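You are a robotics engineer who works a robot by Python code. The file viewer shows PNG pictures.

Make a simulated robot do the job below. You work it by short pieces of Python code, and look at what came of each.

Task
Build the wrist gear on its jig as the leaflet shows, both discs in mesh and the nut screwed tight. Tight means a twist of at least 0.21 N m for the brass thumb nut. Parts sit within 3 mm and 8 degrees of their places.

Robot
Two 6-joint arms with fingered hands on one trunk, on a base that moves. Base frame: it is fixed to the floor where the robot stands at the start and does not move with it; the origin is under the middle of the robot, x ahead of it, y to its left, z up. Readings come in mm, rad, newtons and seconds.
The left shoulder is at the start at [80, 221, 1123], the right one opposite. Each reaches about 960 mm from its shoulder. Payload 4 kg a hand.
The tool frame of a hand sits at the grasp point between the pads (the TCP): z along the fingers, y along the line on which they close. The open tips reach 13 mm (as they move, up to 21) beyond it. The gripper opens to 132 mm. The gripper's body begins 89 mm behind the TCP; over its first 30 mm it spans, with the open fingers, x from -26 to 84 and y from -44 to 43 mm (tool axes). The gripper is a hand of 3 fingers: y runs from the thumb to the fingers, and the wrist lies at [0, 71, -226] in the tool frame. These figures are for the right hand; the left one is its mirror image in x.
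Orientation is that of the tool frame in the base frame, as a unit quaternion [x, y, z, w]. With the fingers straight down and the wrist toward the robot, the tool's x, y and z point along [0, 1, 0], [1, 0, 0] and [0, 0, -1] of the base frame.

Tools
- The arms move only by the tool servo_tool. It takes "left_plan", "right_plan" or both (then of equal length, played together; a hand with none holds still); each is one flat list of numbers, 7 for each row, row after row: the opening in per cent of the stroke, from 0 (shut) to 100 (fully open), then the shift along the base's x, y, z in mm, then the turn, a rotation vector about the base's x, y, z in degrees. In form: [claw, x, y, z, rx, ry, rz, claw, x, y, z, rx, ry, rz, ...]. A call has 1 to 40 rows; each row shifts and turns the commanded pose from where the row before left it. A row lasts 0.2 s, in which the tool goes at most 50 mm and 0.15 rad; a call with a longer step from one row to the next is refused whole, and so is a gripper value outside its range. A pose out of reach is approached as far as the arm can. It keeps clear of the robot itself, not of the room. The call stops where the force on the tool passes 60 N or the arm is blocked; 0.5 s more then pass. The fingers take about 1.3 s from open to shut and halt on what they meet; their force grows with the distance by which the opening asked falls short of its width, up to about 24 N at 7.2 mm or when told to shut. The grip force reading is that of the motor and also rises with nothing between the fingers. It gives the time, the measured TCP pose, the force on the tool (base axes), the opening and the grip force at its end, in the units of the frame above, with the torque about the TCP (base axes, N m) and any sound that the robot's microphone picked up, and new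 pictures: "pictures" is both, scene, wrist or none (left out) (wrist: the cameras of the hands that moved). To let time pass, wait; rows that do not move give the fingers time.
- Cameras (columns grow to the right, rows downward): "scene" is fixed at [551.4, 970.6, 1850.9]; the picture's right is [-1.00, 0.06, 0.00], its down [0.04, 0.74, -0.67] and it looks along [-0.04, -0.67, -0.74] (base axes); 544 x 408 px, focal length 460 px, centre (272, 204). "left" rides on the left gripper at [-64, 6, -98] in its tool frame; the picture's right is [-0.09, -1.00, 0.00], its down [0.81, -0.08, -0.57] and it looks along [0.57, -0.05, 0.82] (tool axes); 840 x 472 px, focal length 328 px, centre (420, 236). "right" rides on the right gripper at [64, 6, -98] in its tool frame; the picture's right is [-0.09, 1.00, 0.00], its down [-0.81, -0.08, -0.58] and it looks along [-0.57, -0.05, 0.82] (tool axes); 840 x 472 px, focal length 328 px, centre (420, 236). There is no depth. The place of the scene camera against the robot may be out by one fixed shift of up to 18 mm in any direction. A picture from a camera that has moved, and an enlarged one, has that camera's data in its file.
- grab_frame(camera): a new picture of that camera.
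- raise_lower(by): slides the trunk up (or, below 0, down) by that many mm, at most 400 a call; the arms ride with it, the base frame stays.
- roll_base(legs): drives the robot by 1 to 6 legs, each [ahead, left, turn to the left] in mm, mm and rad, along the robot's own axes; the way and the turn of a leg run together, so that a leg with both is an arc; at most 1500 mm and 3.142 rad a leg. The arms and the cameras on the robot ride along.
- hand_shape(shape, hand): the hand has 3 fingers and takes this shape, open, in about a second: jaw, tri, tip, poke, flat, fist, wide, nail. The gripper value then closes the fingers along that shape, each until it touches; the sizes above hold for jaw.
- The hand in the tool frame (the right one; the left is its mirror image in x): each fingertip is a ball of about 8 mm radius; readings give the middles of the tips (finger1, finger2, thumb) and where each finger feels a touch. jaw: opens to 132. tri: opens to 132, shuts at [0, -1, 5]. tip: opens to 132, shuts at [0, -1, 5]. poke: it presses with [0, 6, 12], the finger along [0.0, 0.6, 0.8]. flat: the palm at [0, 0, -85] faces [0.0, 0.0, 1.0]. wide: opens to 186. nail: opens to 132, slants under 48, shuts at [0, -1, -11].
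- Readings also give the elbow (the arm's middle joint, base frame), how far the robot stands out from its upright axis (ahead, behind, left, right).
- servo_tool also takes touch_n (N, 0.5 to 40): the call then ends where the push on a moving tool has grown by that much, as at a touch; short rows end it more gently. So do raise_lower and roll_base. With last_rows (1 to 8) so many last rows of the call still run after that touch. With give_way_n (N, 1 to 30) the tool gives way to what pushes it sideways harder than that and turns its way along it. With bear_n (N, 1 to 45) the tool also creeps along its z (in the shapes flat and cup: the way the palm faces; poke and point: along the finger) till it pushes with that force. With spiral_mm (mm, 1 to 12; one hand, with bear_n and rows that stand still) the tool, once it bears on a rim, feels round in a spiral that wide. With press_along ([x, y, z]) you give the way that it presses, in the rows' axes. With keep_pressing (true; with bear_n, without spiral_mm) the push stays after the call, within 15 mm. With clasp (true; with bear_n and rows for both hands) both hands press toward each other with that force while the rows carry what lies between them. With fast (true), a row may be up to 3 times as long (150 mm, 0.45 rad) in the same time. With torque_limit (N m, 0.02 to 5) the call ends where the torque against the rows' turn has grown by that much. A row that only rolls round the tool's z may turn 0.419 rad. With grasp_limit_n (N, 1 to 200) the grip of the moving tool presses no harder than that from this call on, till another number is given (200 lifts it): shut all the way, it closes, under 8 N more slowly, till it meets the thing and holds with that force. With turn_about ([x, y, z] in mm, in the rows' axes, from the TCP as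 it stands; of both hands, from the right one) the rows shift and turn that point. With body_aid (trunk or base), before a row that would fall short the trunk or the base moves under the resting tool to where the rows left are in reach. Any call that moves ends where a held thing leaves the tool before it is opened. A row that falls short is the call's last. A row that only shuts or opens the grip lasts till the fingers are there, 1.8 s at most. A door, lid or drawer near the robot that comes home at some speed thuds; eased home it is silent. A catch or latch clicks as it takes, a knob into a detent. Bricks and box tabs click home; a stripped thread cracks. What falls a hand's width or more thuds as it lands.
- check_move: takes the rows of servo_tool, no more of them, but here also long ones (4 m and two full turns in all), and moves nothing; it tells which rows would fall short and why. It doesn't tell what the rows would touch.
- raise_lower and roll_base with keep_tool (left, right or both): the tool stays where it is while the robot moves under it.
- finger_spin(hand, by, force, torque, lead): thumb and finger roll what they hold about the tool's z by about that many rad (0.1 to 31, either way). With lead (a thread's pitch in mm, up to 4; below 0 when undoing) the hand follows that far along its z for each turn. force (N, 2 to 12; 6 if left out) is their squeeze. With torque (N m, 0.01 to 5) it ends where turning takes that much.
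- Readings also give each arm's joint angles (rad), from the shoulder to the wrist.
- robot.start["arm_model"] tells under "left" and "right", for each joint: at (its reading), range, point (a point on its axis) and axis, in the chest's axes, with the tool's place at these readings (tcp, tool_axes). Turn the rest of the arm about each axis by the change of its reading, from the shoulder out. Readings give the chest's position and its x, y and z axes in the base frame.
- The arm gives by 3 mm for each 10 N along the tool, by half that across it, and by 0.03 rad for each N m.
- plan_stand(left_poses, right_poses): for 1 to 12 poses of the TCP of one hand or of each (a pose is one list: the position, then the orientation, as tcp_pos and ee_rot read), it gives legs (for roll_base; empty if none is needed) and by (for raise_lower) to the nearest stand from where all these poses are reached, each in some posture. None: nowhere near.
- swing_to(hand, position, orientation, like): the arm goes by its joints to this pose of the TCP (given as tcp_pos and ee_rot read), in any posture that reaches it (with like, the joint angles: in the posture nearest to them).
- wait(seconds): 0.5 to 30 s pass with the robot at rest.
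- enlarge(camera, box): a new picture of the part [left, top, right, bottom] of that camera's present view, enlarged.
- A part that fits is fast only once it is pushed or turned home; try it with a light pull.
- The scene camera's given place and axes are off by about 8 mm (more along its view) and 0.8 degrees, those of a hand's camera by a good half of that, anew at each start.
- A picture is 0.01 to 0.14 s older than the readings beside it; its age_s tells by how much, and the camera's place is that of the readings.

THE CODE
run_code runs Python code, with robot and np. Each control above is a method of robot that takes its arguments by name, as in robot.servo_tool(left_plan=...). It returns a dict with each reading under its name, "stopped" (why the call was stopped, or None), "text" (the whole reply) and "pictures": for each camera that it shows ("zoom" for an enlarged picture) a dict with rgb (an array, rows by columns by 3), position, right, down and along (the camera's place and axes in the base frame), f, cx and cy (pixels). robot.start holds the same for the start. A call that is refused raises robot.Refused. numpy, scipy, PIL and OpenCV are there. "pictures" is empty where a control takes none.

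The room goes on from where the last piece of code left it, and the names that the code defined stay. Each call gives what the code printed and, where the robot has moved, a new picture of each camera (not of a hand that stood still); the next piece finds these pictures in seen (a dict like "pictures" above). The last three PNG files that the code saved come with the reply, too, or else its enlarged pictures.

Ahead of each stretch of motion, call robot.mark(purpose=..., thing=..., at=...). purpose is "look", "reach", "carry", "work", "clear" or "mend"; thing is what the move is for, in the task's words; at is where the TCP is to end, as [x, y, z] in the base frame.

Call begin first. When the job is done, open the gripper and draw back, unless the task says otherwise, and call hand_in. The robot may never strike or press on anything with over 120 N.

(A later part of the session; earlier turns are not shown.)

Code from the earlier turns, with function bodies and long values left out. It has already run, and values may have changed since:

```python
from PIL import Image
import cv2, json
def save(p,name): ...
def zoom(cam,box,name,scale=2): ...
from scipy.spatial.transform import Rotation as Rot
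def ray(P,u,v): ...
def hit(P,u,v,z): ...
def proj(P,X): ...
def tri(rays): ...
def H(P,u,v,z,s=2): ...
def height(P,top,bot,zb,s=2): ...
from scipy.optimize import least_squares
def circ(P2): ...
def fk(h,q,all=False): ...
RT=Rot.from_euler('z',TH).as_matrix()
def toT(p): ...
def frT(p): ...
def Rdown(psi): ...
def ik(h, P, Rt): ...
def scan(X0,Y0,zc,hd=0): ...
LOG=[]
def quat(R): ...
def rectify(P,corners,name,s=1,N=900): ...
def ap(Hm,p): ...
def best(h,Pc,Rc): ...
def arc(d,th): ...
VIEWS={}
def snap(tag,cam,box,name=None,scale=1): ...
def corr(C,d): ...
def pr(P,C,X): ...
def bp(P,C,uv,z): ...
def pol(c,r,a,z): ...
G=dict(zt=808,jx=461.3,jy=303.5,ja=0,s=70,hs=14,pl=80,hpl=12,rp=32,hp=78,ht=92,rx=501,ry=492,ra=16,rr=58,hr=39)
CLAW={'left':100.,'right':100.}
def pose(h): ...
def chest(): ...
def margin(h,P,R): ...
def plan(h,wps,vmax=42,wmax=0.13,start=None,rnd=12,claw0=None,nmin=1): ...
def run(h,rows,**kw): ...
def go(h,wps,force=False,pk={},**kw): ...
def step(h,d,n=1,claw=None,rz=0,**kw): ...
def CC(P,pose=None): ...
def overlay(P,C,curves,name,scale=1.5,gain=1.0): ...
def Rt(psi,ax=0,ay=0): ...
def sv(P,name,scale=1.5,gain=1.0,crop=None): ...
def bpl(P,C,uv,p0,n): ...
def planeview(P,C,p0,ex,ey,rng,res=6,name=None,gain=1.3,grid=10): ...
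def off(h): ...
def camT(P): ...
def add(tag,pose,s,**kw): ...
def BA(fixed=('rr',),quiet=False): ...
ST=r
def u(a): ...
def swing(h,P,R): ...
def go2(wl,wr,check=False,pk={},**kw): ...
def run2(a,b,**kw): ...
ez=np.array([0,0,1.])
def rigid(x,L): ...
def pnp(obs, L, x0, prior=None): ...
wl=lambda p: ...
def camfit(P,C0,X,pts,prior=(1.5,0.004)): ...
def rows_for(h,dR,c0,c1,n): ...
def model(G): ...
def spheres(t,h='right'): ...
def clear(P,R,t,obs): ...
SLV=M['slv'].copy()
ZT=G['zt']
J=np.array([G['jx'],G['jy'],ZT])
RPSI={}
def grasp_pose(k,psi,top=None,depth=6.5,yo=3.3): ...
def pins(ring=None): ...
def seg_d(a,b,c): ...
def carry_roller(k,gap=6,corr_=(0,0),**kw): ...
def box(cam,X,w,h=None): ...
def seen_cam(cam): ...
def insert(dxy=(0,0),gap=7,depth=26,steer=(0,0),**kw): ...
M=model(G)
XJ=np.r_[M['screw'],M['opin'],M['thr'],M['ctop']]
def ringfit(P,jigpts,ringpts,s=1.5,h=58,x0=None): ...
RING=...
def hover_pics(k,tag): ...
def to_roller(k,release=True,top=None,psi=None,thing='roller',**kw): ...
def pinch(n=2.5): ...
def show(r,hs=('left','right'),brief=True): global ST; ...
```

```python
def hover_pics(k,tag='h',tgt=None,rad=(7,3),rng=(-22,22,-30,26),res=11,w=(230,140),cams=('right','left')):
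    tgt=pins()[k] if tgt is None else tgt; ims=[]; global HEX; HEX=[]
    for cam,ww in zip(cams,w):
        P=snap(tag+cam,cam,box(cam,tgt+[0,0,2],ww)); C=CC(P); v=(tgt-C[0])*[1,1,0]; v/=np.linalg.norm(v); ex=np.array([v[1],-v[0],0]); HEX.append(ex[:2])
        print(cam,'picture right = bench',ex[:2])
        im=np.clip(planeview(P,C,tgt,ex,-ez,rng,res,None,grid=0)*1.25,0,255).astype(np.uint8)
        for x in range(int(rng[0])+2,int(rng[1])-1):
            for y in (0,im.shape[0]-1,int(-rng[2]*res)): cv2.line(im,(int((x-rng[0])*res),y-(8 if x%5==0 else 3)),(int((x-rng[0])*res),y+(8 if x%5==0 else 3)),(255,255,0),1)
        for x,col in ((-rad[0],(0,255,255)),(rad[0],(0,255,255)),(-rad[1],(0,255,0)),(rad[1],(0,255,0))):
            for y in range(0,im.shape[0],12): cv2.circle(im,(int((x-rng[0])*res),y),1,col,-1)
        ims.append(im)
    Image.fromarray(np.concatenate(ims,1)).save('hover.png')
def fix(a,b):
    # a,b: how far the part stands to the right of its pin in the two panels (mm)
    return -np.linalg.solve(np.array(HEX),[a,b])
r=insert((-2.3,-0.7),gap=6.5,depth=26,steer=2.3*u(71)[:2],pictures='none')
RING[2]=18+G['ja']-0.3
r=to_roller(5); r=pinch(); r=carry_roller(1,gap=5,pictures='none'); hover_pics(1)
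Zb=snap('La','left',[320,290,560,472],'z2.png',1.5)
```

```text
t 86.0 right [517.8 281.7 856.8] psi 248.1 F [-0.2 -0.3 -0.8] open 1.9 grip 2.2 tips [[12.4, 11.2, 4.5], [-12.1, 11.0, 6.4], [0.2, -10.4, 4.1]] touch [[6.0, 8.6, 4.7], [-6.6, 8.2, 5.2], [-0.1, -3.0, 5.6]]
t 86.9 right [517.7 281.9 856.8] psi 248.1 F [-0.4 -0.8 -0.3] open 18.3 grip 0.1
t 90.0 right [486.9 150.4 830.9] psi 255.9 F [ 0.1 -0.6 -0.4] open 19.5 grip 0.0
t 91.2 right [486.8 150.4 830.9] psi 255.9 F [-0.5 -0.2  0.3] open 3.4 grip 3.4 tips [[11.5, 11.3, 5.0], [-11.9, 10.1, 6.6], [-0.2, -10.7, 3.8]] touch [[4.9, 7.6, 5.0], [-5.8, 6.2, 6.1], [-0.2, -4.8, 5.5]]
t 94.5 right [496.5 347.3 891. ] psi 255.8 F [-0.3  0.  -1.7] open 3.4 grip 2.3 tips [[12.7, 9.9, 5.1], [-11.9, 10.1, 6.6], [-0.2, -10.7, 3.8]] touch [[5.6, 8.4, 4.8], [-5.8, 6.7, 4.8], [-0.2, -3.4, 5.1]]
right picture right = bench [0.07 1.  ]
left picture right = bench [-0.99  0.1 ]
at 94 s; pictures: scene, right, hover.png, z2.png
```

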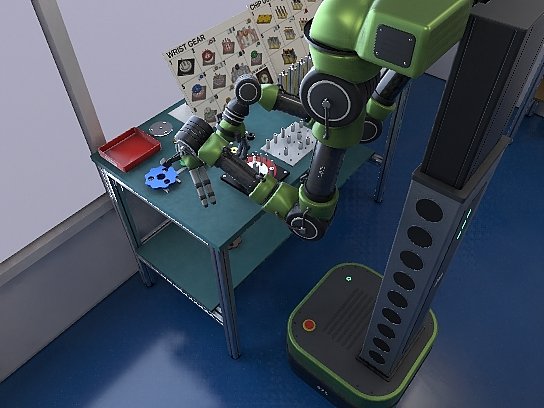

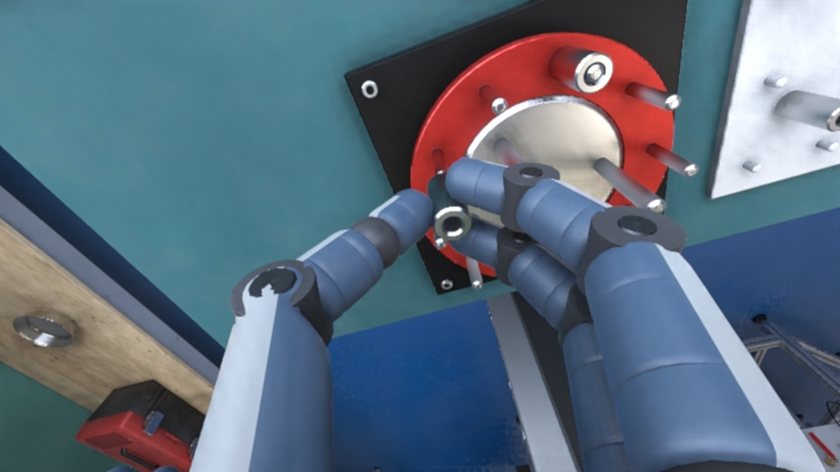

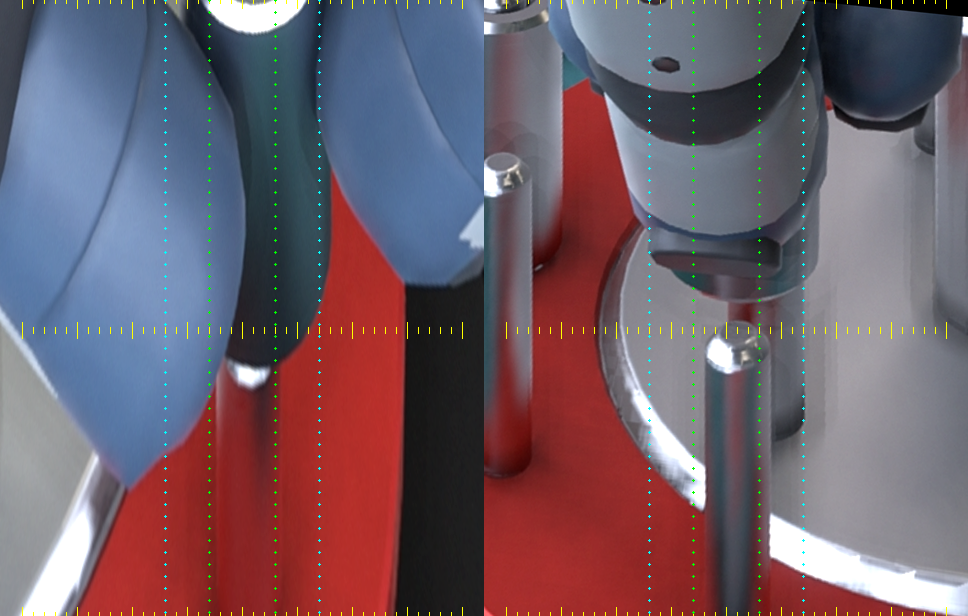

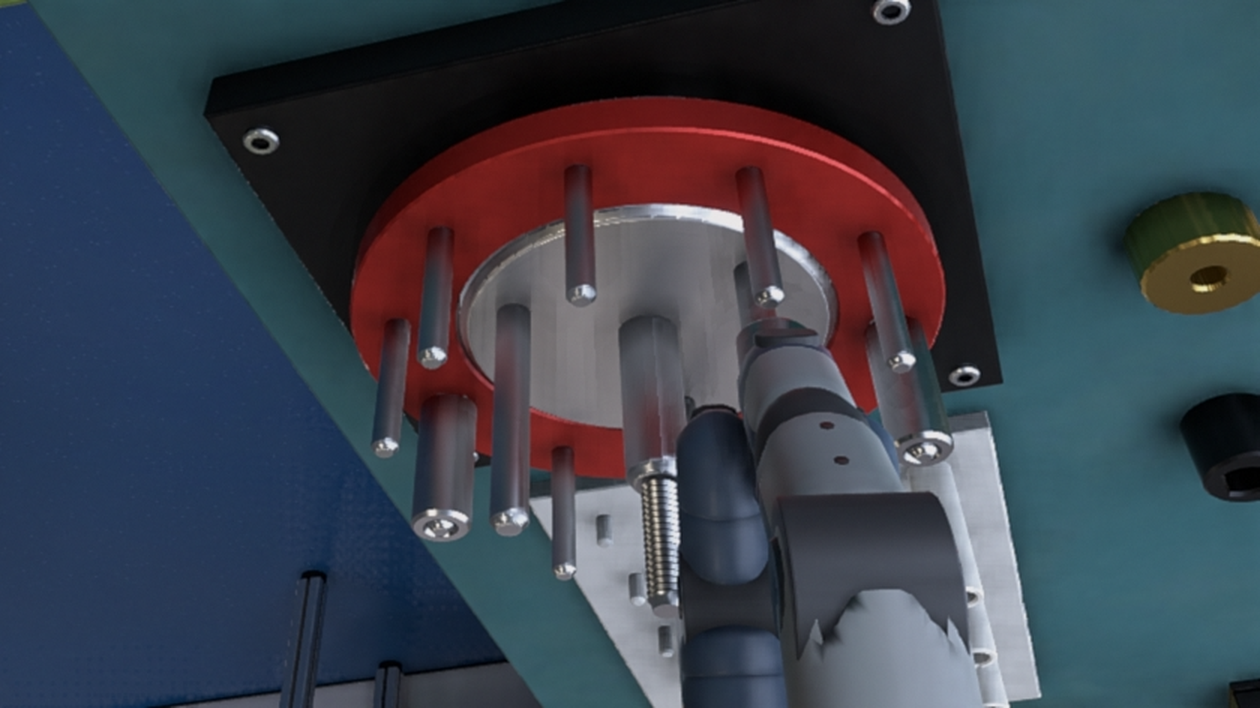

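```python
JP=[(261,140),(891,11),(964,376),(204,115),(1002,382),(511,525),(667,609)]
RING=ringfit(VIEWS['La'],JP,[(581,298),(769,301),(901,365),(433,361),(386,451),(564,576)])
r=insert(fix(0.45,0.35),gap=7,depth=22,pictures='none')
r=to_roller(8); r=pinch(); r=carry_roller(3,gap=5,pictures='none'); hover_pics(3)
```

```text
camfit [1, 0, 3, 9, 11, 5, 7] [ 0.12  0.01 -0.3 ] [-0.04  0.03 -0.07] res [ 0.6  0.3 -0.3 -0.7 -0.3 -0.7  0.7 -0.6  0.1  0.1 -1.7  1.7  0.3  0.2]
ring [-0.14  0.18  0.23] [2, 1, 0, 3, 4, 6] [ 0.2  1.2  0.1  0.5 -0.1  0.3 -0.5 -0.  -0.3 -0.4  0.7 -2.2 -0.2  0.3]
t 96.9 right [497.4 346.  862. ] psi 256.0 F [ 0.3 -0.1  0. ] open 3.2 grip 2.4 tips [[12.7, 9.9, 5.1], [-11.9, 10.1, 6.6], [-0.2, -10.7, 3.8]] touch [[5.8, 8.6, 5.1], [-5.8, 7.1, 6.3], [-0.1, -3.2, 4.5]]
t 98.4 right [497.8 345.8 861.5] psi 256.1 F [ 3.4  1.6 -0.4] open 19.4 grip 0.0 tips [[12.4, 20.2, 6.2], [-12.3, 16.8, 4.9], [0.2, -17.9, 4.3]] touch [[3.9, 36.9, -12.3], [-3.8, 35.6, -13.0], None]
t 101.4 right [450.1 155.7 831.6] psi 280.0 F [ 0.6 -0.4  0. ] open 20.3 grip 0.0
t 102.7 right [450.2 155.8 831.5] psi 279.8 F [-0.2 -0.5  0.5] open 4.0 grip 2.8 tips [[11.8, 12.2, 5.2], [-11.9, 8.8, 5.4], [0.0, -11.6, 3.8]] touch [[6.0, 7.6, 4.6], [-6.5, 5.8, 4.8], [1.2, -3.3, 4.8]]
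t 105.8 right [427.8 344.8 888.7] psi 279.8 F [ 0.8 -0.4  0.2] open 4.0 grip 2.8 tips [[11.8, 12.2, 5.2], [-11.9, 8.8, 5.4], [0.0, -11.6, 3.8]] touch [[5.9, 7.9, 4.9], [-6.0, 6.5, 5.5], [1.2, -3.4, 5.2]]
right picture right = bench [-0.3   0.95]
left picture right = bench [-0.92  0.38]
at 106 s; pictures: scene, right, hover.png
```

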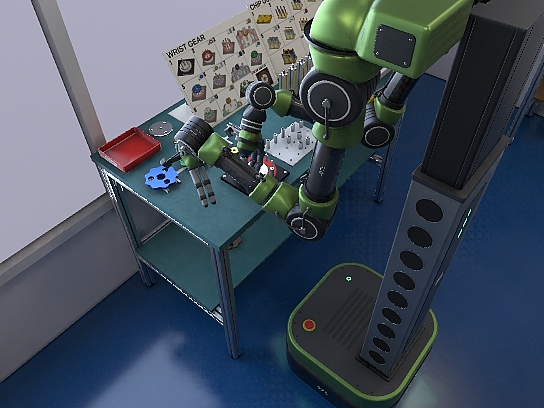

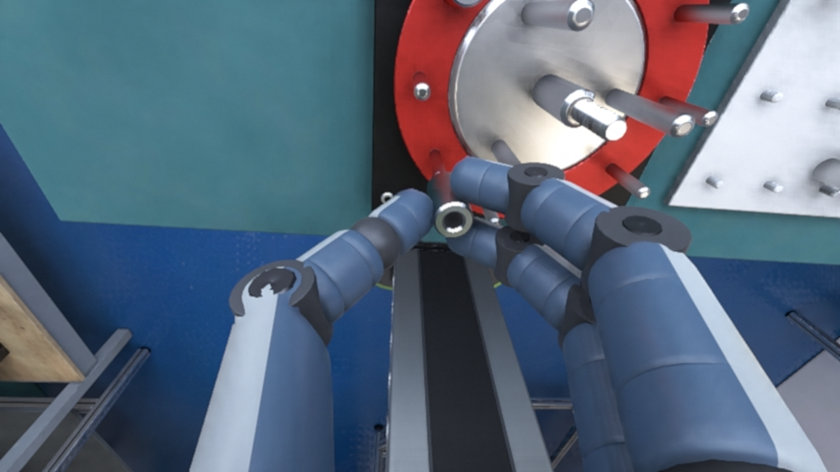

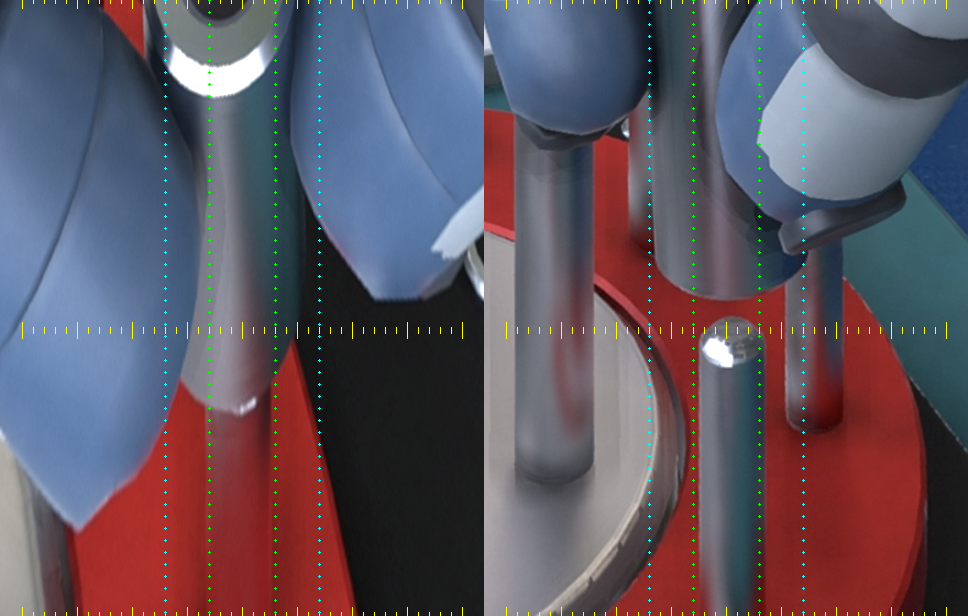

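```python
r=insert(fix(-1.25,-0.1),gap=6.5,depth=16,pictures='none')
r=to_roller(4); r=pinch(); r=carry_roller(7,gap=5,pictures='none'); hover_pics(7)
```

```text
t 107.9 right [427.1 345.4 866.5] psi 279.8 F [-0.4  1.1  0.1] open 4.0 grip 2.3 tips [[11.8, 12.2, 5.2], [-11.9, 8.8, 5.4], [0.3, -10.4, 4.0]] touch [[5.7, 8.3, 4.8], [-5.3, 6.3, 5.4], [0.5, -2.6, 5.0]]
t 109.6 right [427.4 345.7 866.6] psi 280.0 F [0.9 0.4 0.7] open 18.8 grip 0.1 tips [[12.2, 22.1, 4.8], [-12.3, 17.0, 6.0], [-0.1, -17.8, 4.9]] touch [[4.0, 36.4, -7.4], None, None]
t 112.8 right [482.1  99.4 831.2] psi 248.0 F [-0.1  0.4 -0.6] open 19.1 grip 0.1
t 114.0 right [481.  100.5 830.4] psi 248.0 F [ 0.4 -0.1 -0.5] open 3.3 grip 2.8 tips [[12.4, 10.6, 4.3], [-11.7, 9.2, 5.8], [-0.7, -11.0, 4.6]] touch [[6.6, 7.5, 4.8], [-6.6, 6.0, 5.3], [0.4, -3.4, 5.5]]
t 116.3 right [466.7 238.8 893.1] psi 228.0 F [-0.4  0.4 -1.1] open 2.2 grip 2.6 tips [[12.3, 10.2, 6.3], [-11.7, 9.2, 5.8], [-0.7, -11.0, 4.6]] touch [[7.0, 6.3, 5.7], [-6.0, 6.0, 5.0], [1.1, -4.7, 5.3]]
right picture right = bench [0.55 0.83]
left picture right = bench [-0.98  0.18]
at 116 s; pictures: scene, right, hover.png
```

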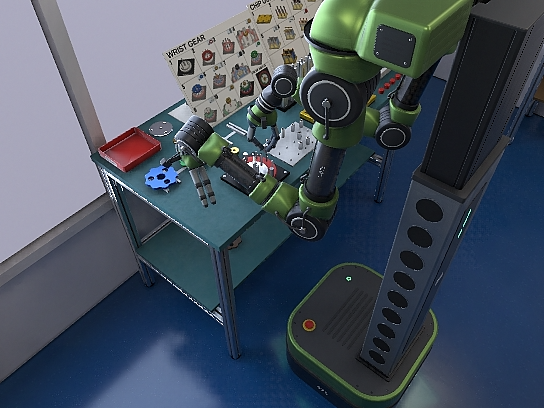

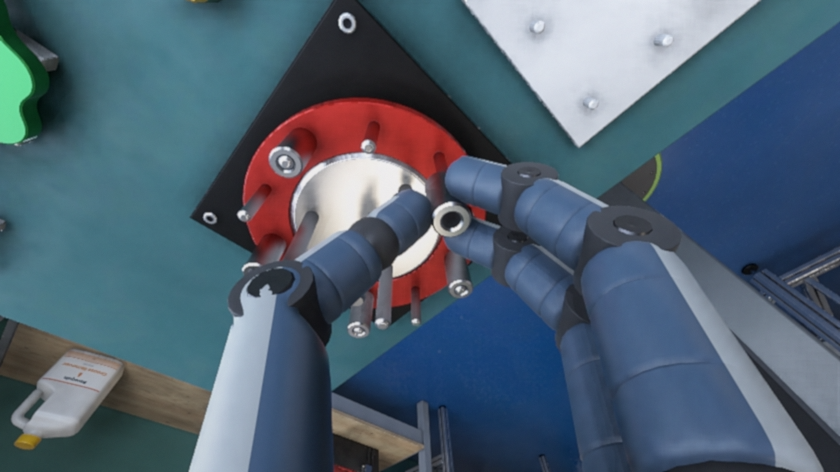

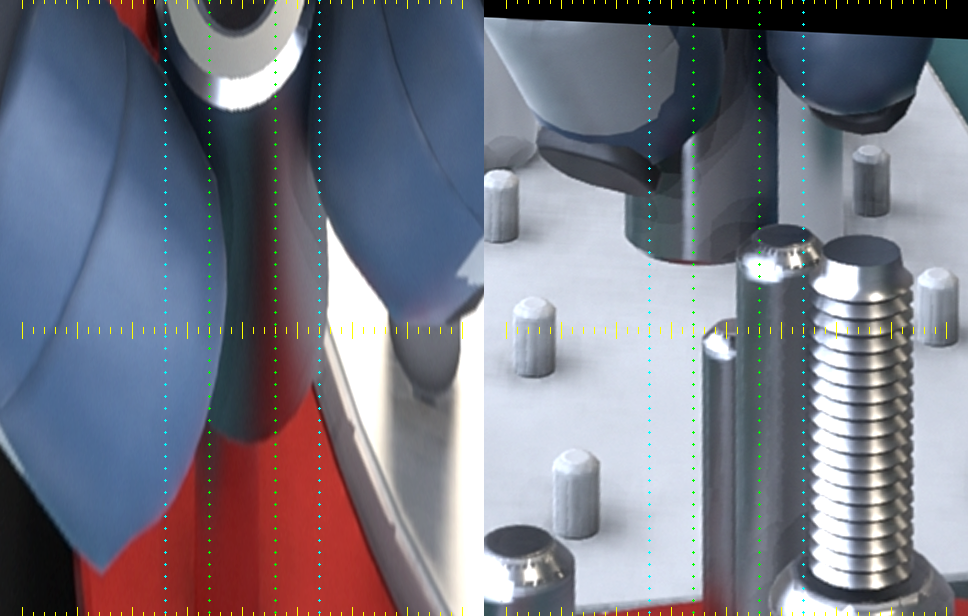

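```python
d=fix(2.1,-3.05); print(d)
r=insert(d,gap=9,depth=25,pictures='none')
r=to_roller(3); r=pinch(); r=carry_roller(6,gap=5,pictures='none'); hover_pics(6)
```

```text
[-3.17 -0.42]
t 118.8 right [462.7 239.4 857.7] psi 228.3 F [0.7 0.8 1. ] open 2.2 grip 2.5 tips [[12.3, 10.2, 6.3], [-12.0, 7.9, 4.5], [0.3, -10.9, 3.3]] touch [[7.4, 5.8, 5.1], [-5.9, 4.7, 5.5], [0.8, -5.0, 4.6]]
t 120.2 right [462.8 239.1 857.5] psi 228.3 F [-0.5  1.1  0.4] open 17.3 grip 0.0
t 123.2 right [465.1  61.2 830.5] psi 256.0 F [ 0.1 -0.4 -0.2] open 17.9 grip 0.0
t 124.4 right [465.2  61.2 830.4] psi 256.1 F [-0.5  0.2 -0.3] open 2.8 grip 2.1 tips [[12.2, 10.0, 4.5], [-11.8, 10.9, 5.4], [0.0, -11.6, 4.6]] touch [[6.1, 6.7, 4.9], [-5.5, 8.0, 4.5], [0.1, -3.1, 5.2]]
t 127.0 right [430.4 250.6 890.8] psi 255.8 F [ 0.6 -0.7 -0.3] open 2.6 grip 2.9 tips [[12.2, 10.0, 4.5], [-11.8, 10.9, 5.4], [0.0, -11.6, 4.6]] touch [[6.4, 6.9, 5.5], [-6.4, 8.5, 5.3], [0.3, -2.7, 4.6]]
right picture right = bench [0.11 0.99]
left picture right = bench [-0.96  0.28]
at 127 s; pictures: scene, right, hover.png
```

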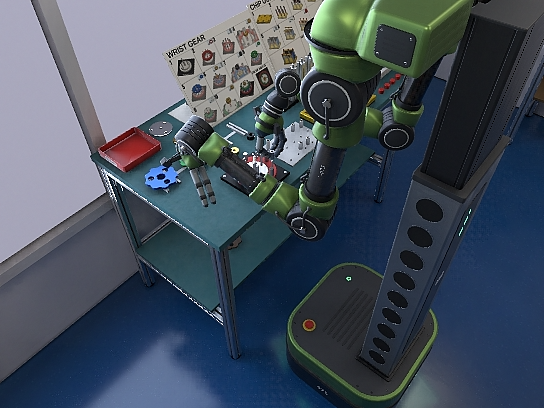

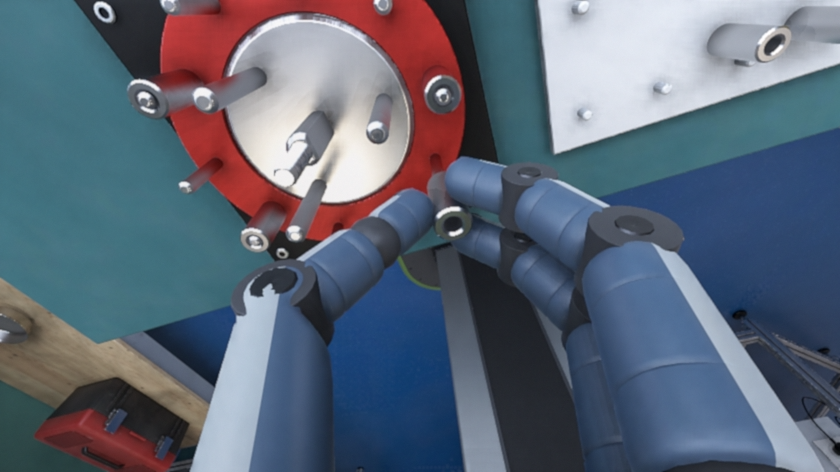

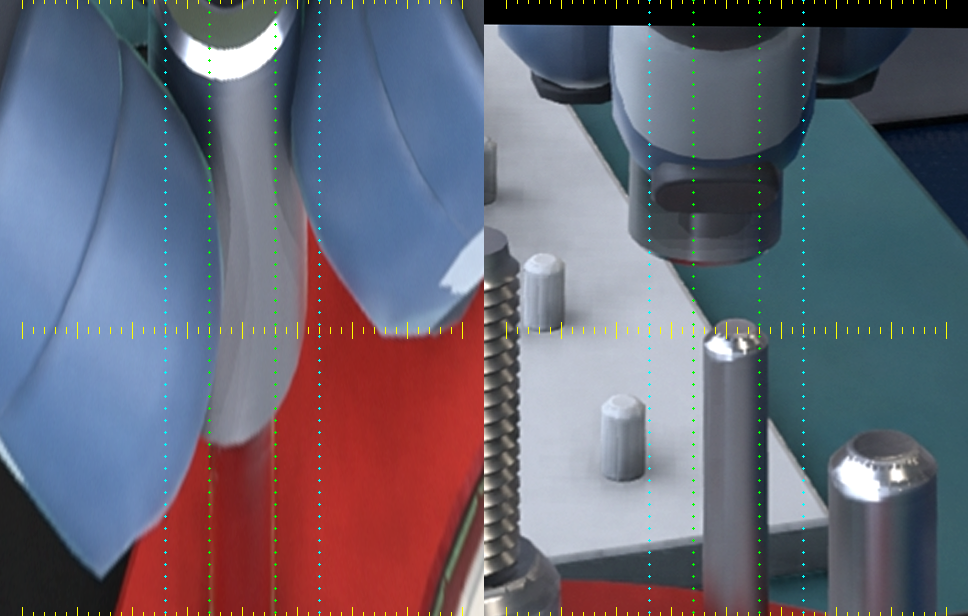

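```python
d=fix(-1.2,-2.8); print(d)
r=insert(d,gap=9,depth=26,pictures='none')
r=to_roller(6); r=pinch(); r=carry_roller(8,gap=4,corr_=(-1.5,0),pictures='none'); hover_pics(8)
```

```text
[-2.49  1.47]
t 129.5 right [428.6 253.  855.3] psi 255.8 F [-0.2  0.5 -0.5] open 2.6 grip 2.3 tips [[12.2, 10.0, 4.5], [-11.8, 10.9, 5.4], [0.0, -11.6, 4.6]] touch [[5.6, 7.3, 4.9], [-6.0, 7.9, 5.3], [-0.3, -3.0, 5.5]]
t 130.7 right [428.5 252.9 855.2] psi 255.8 F [ 0.2  0.4 -1. ] open 17.1 grip 0.1
t 133.7 right [427.5  63.3 831.2] psi 227.7 F [ 0.2 -0.4  0.8] open 18.3 grip 0.1
t 135.0 right [427.4  63.4 831.3] psi 227.7 F [-0.6  0.   0. ] open 2.3 grip 2.3 tips [[12.6, 10.0, 4.7], [-12.0, 9.5, 6.4], [0.7, -10.9, 3.5]] touch [[5.4, 7.5, 5.2], [-6.1, 6.4, 5.9], [-0.8, -3.8, 5.0]]
t 137.6 right [492.8 252.9 890.2] psi 264.2 F [-0.2 -0.2 -0.6] open 1.8 grip 2.0 tips [[12.6, 10.0, 4.7], [-12.0, 9.5, 6.4], [0.7, -10.9, 3.5]] touch [[5.6, 6.6, 4.4], [-6.0, 7.1, 6.4], [-1.0, -4.2, 4.3]]
right picture right = bench [-0.06  1.  ]
left picture right = bench [-1.    0.08]
at 138 s; pictures: scene, right, hover.png
```

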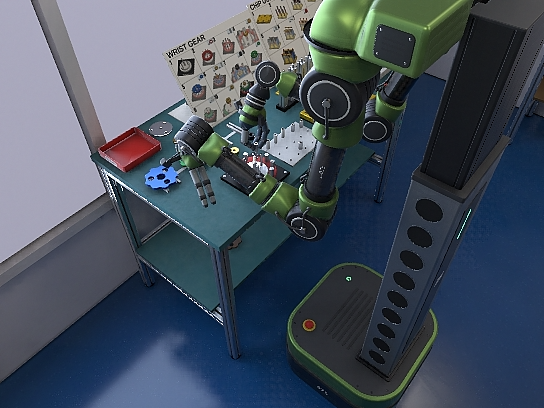

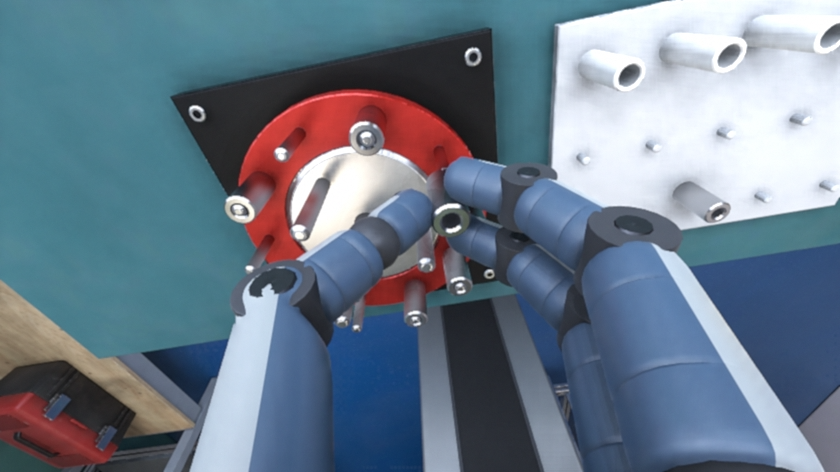

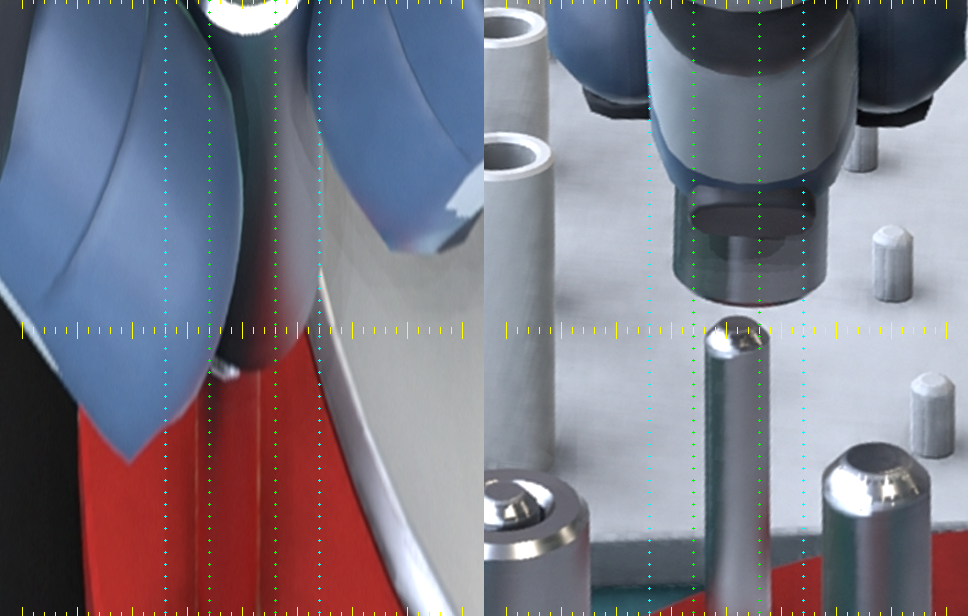

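```python
d=fix(2.0,1.15); print(d)
r=insert(d,gap=5.5,depth=26,pictures='none')
r=to_roller(7); r=pinch(); r=carry_roller(0,gap=5,corr_=(-0.5,-0.5),pictures='none'); hover_pics(0)
```

```text
[ 1.01 -1.94]
t 140.1 right [495.8 250.2 856.7] psi 264.2 F [-0.3  1.1  0.5] open 1.8 grip 1.9 tips [[12.6, 10.0, 4.7], [-12.0, 9.5, 6.4], [-0.1, -10.9, 4.5]] touch [[6.4, 7.8, 4.5], [-6.1, 6.0, 6.0], [-1.4, -3.6, 5.3]]
t 141.2 right [495.9 249.9 856.7] psi 264.2 F [-0.2  0.1 -0.6] open 19.4 grip 0.1
t 144.0 right [429.8 100.1 832.8] psi 264.2 F [ 0.4 -0.4 -0.1] open 20.7 grip 0.1
t 145.3 right [430.5 100.8 832.1] psi 264.2 F [-0.1  0.7  0.1] open 4.6 grip 2.4 tips [[12.4, 10.0, 4.8], [-11.8, 9.6, 5.8], [0.2, -11.1, 4.1]] touch [[6.7, 6.3, 4.7], [-5.9, 6.3, 4.7], [-0.4, -4.0, 3.8]]
t 148.5 right [516.8 316.3 891.5] psi 264.2 F [-0.5 -0.5 -0.7] open 4.5 grip 2.8 tips [[12.4, 10.0, 4.8], [-11.8, 9.6, 5.8], [0.0, -11.8, 4.1]] touch [[5.4, 6.1, 5.5], [-6.1, 6.3, 4.9], [0.3, -3.6, 4.3]]
right picture right = bench [-0.05  1.  ]
left picture right = bench [-1.    0.01]
at 149 s; pictures: scene, right, hover.png
```

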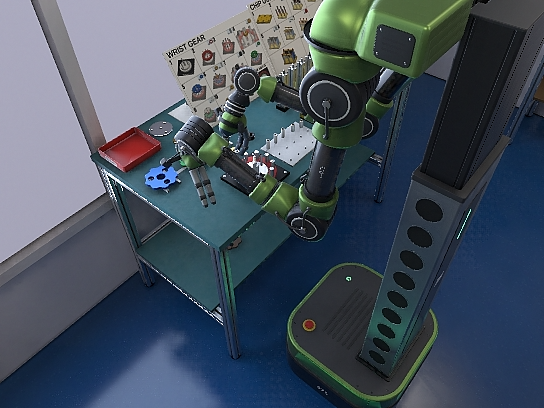

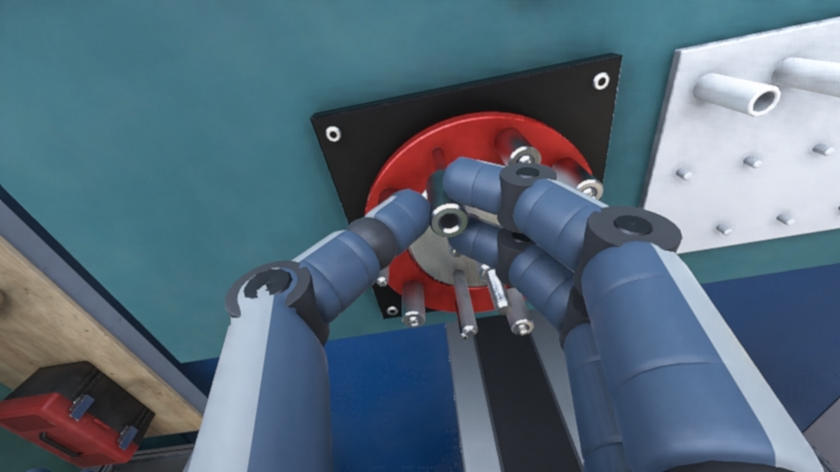

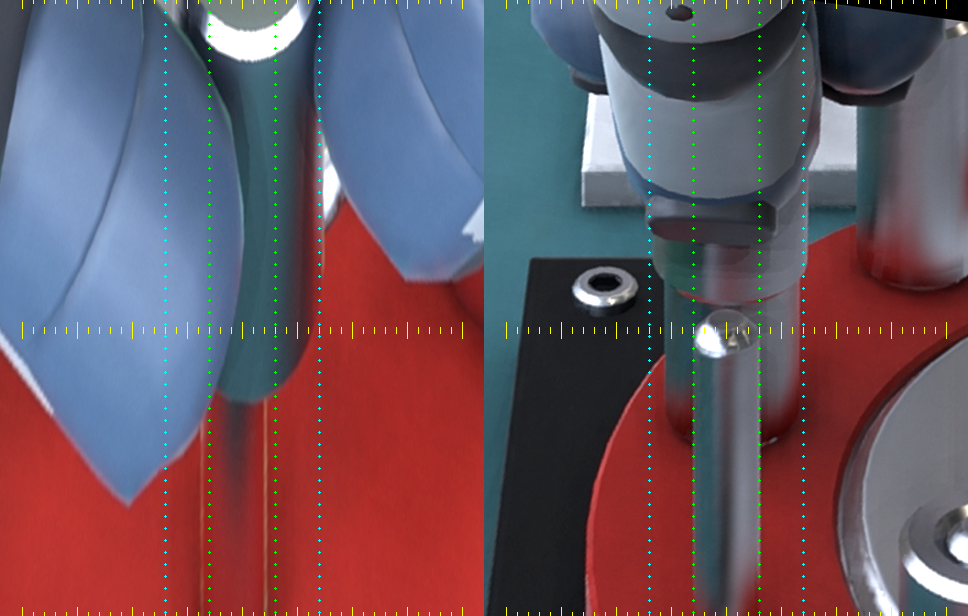

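```python
d=fix(1.2,0.2); print(d)
r=insert(d,gap=6.5,depth=26,pictures='none')
r=to_roller(0); r=pinch(); r=carry_roller(4,gap=5,corr_=(-0.5,0),pictures='none'); hover_pics(4)
Zb=snap('La','left',[320,290,560,472],'z2.png',1.5)
```

```text
[ 0.19 -1.19]
t 151.0 right [517.7 315.3 859.2] psi 264.2 F [ 0.8 -0.2  0.9] open 4.5 grip 2.8 tips [[12.3, 9.5, 4.5], [-12.1, 9.7, 5.6], [0.0, -11.8, 4.1]] touch [[6.3, 6.2, 4.9], [-5.6, 6.4, 5.5], [0.5, -4.5, 3.8]]
t 152.2 right [517.6 315.5 859.1] psi 264.2 F [ 0.3 -0.4 -0.5] open 17.7 grip 0.0
t 155.8 right [502.    0.9 829.6] psi 227.9 F [0.3 0.1 0.3] open 19.1 grip 0.0
t 157.1 right [502.1   0.8 829.5] psi 227.9 F [-0.2 -0.5  0.2] open 2.5 grip 2.5 tips [[12.1, 8.9, 5.6], [-12.2, 10.2, 6.0], [-0.3, -12.0, 4.0]] touch [[6.2, 6.3, 4.9], [-6.0, 5.4, 6.3], [0.1, -4.8, 4.8]]
t 159.3 right [470.6 107.5 925.1] psi 236.8 F [ 0.4 -0.7  0.2] open 0.4 grip 2.7
STOPPED stopped in row 9 (right hand): the held thing left the tool; the commanded pose is now the measured one
right picture right = bench [0.89 0.45]
left picture right = bench [-0.91  0.41]
at 159 s; pictures: scene, right, hover.png, z2.png
```

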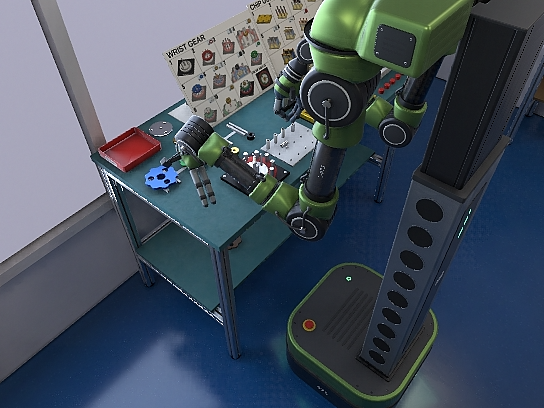

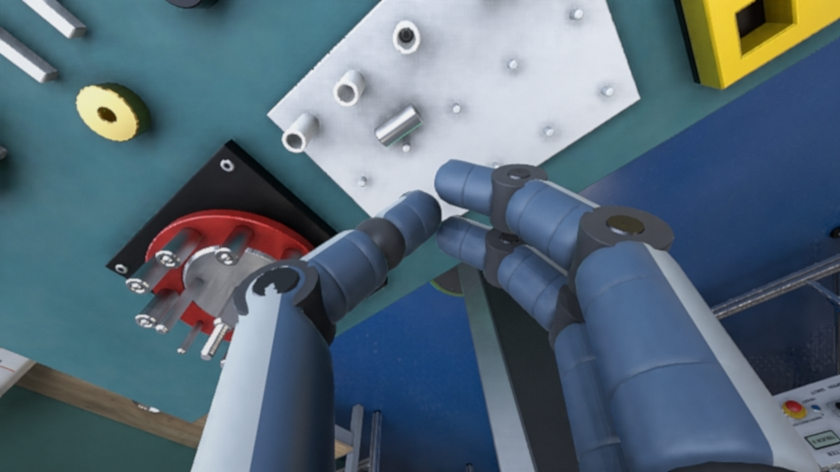

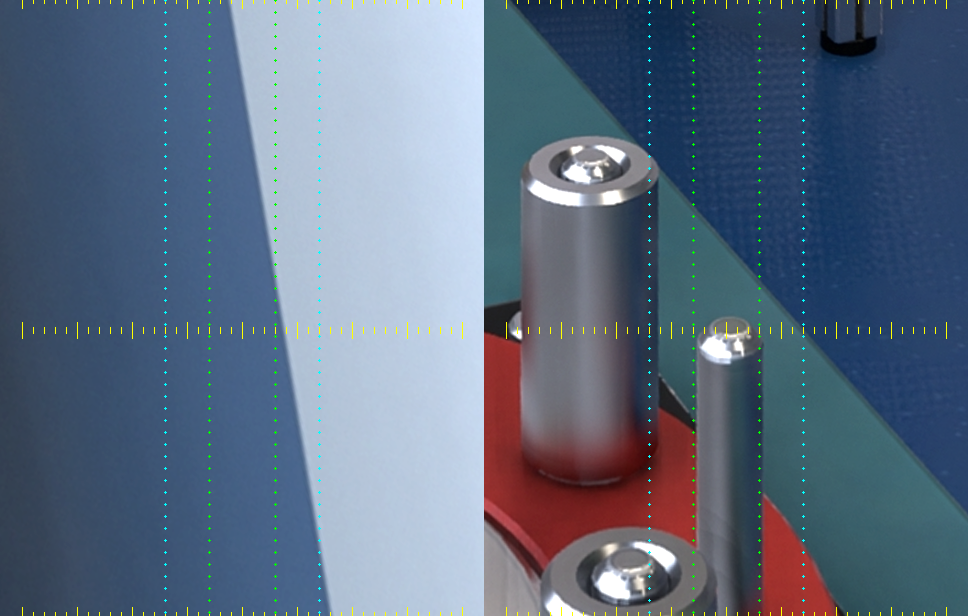

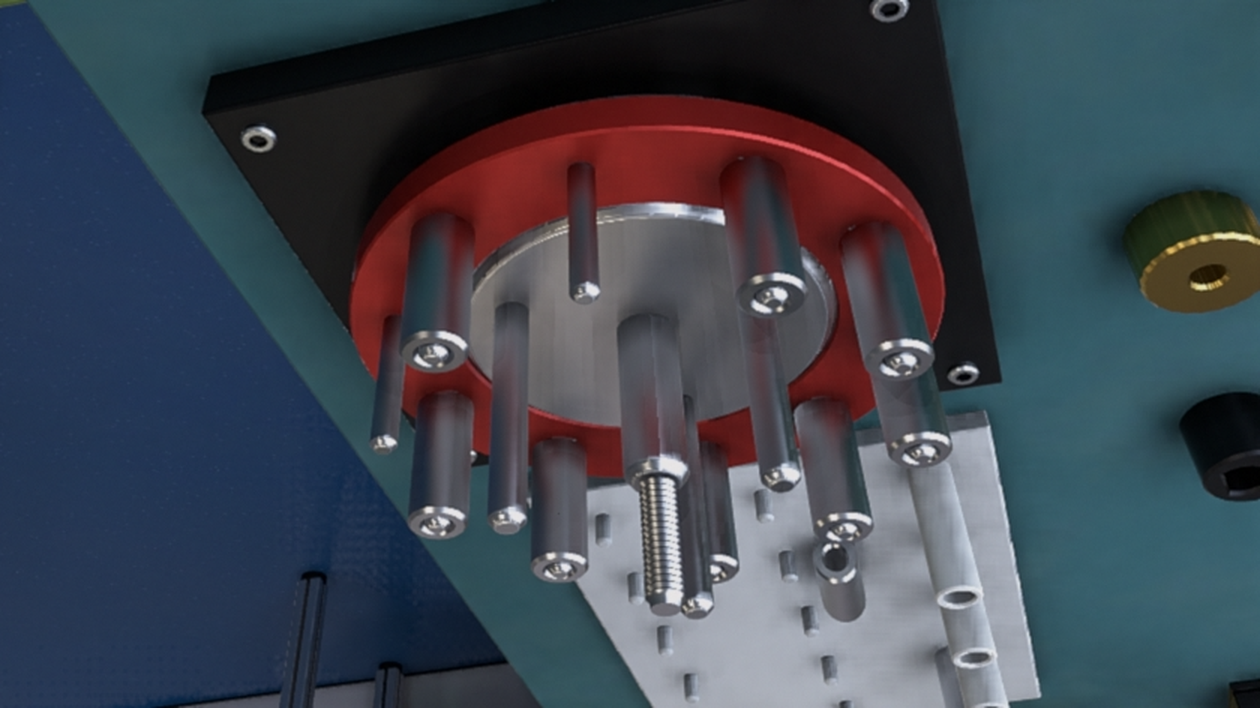

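```python
r=robot.wait(seconds=1); show(r,('right',))
Z=snap('R20','right',[270,0,640,208],'z1.png',1.5)
Z=snap('S20','scene',[255,115,325,168],'z2.png',2)
```

```text
t 160.3 right [471.  107.6 924.9] psi 236.7 F [-0.2 -0.6  0.1] open 0.0 grip 2.4
at 160 s; pictures: scene, z1.png, z2.png
```

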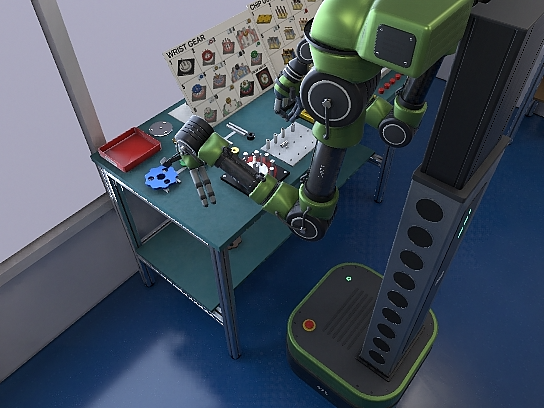

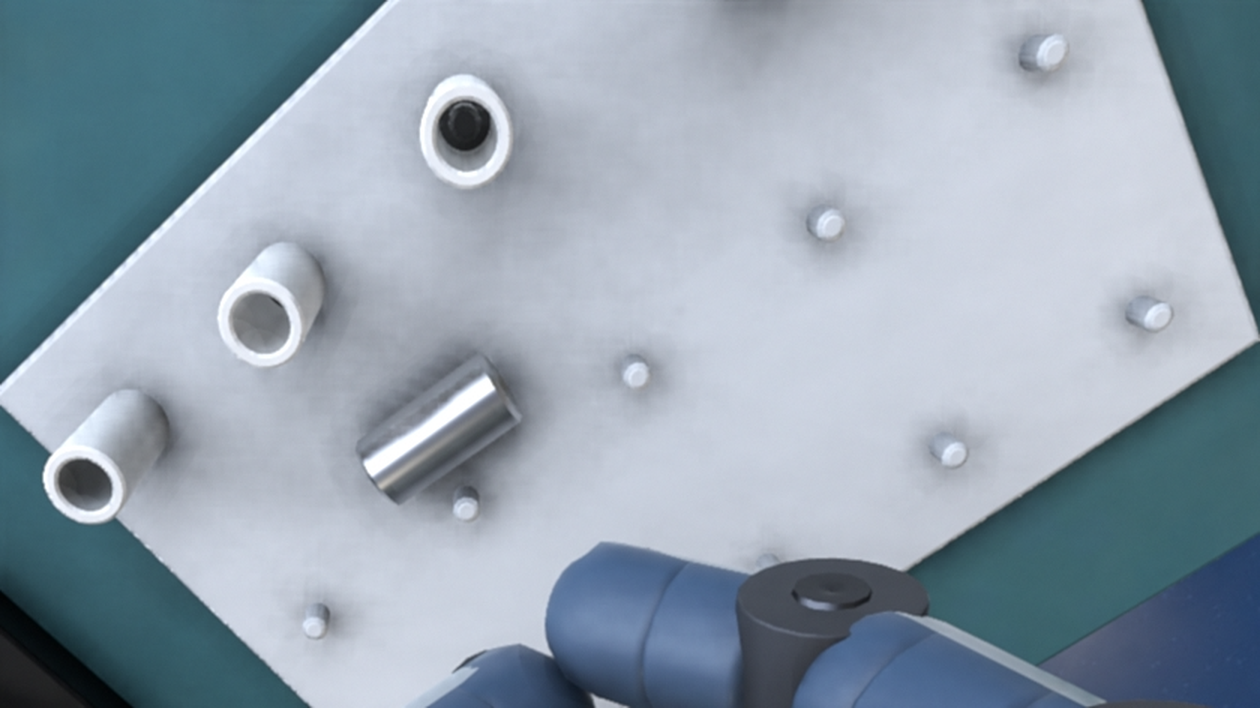

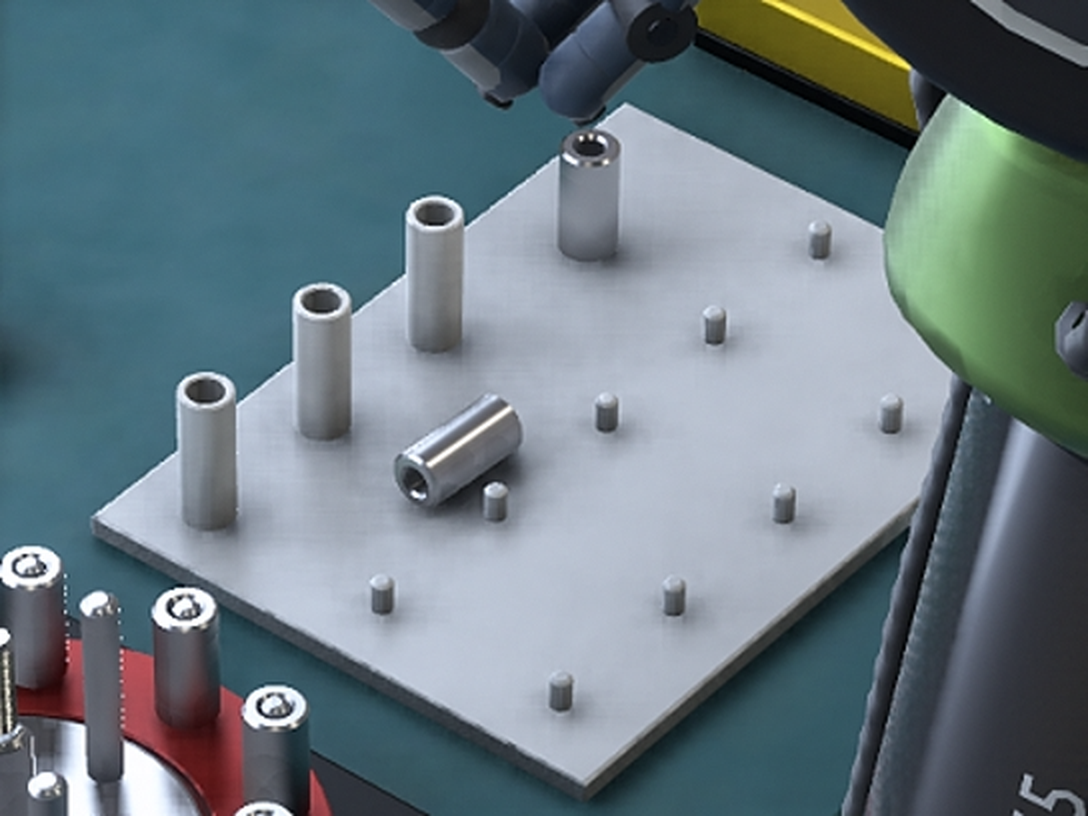

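```python
P=VIEWS['R20']; C=CC(P); e=bp(P,C,np.array([(378,473),(502,388)])/1.5,ZT+4+7); print('lying',e,e.mean(0),np.linalg.norm(e[0]-e[1]),np.degrees(np.arctan2(*(e[0]-e[1])[1::-1])))
print('peg',bp(P,C,np.array([(465,509),(636,376)])/1.5,ZT+12))
obs=[[*s[:2],6.5,s[2]] for s in SLV]
for psi in (228,236,244,252,260): 
    Pg,Rg=grasp_pose(1,psi); print(psi,round(clear(Pg,Rg,17.5,obs),1),round(margin('right',Pg,Rg)[1],2),round(margin('right',Pg+60*ez,Rg)[1],2))
Pg,Rg=grasp_pose(1,240)
robot.mark(purpose='reach',thing='roller',at=frT(Pg).tolist())
r=go('right',[(Pg+45*ez,Rg,16,26),(Pg+8*ez,None,16,16),(Pg,None,16,7)],pictures='none')
r=pinch(4); r=carry_roller(2,gap=5,corr_=(-0.5,0),pictures='none'); hover_pics(2)
```

```text
lying [[481.6  133.97 810.37]
 [479.11 105.75 810.37]] [480.35 119.86 810.37] 28.321872338262498 84.95228534570884
peg [[465.99 125.33 811.37]
 [465.68  85.19 811.37]]
228 12.3 0.59 0.43
236 7.6 0.51 0.37
244 3.3 0.44 0.3
252 -0.0 0.36 0.22
260 -1.6 0.28 0.15
t 162.5 right [511.7  39.6 831.8] psi 240.0 F [-0.6 -0.3  0.5] open 21.7 grip 0.0
t 164.1 right [511.9  39.1 831.6] psi 240.0 F [ 0.4  0.1 -0.2] open 3.1 grip 4.2 tips [[11.6, 11.1, 5.6], [-12.2, 11.3, 5.0], [0.0, -10.2, 4.1]] touch [[5.5, 6.6, 5.1], [-5.8, 6.5, 5.1], [-0.1, -3.5, 4.9]]
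t 168.0 right [462.5 357.2 888.5] psi 260.0 F [-0.2 -0.5  0.3] open 2.8 grip 4.2 tips [[11.8, 9.4, 4.9], [-12.2, 11.3, 5.0], [0.0, -10.2, 4.1]] touch [[6.2, 6.7, 5.1], [-5.3, 6.3, 4.7], [0.0, -3.3, 5.3]]
right picture right = bench [0.02 1.  ]
left picture right = bench [-0.97  0.26]
at 168 s; pictures: scene, right, hover.png
```

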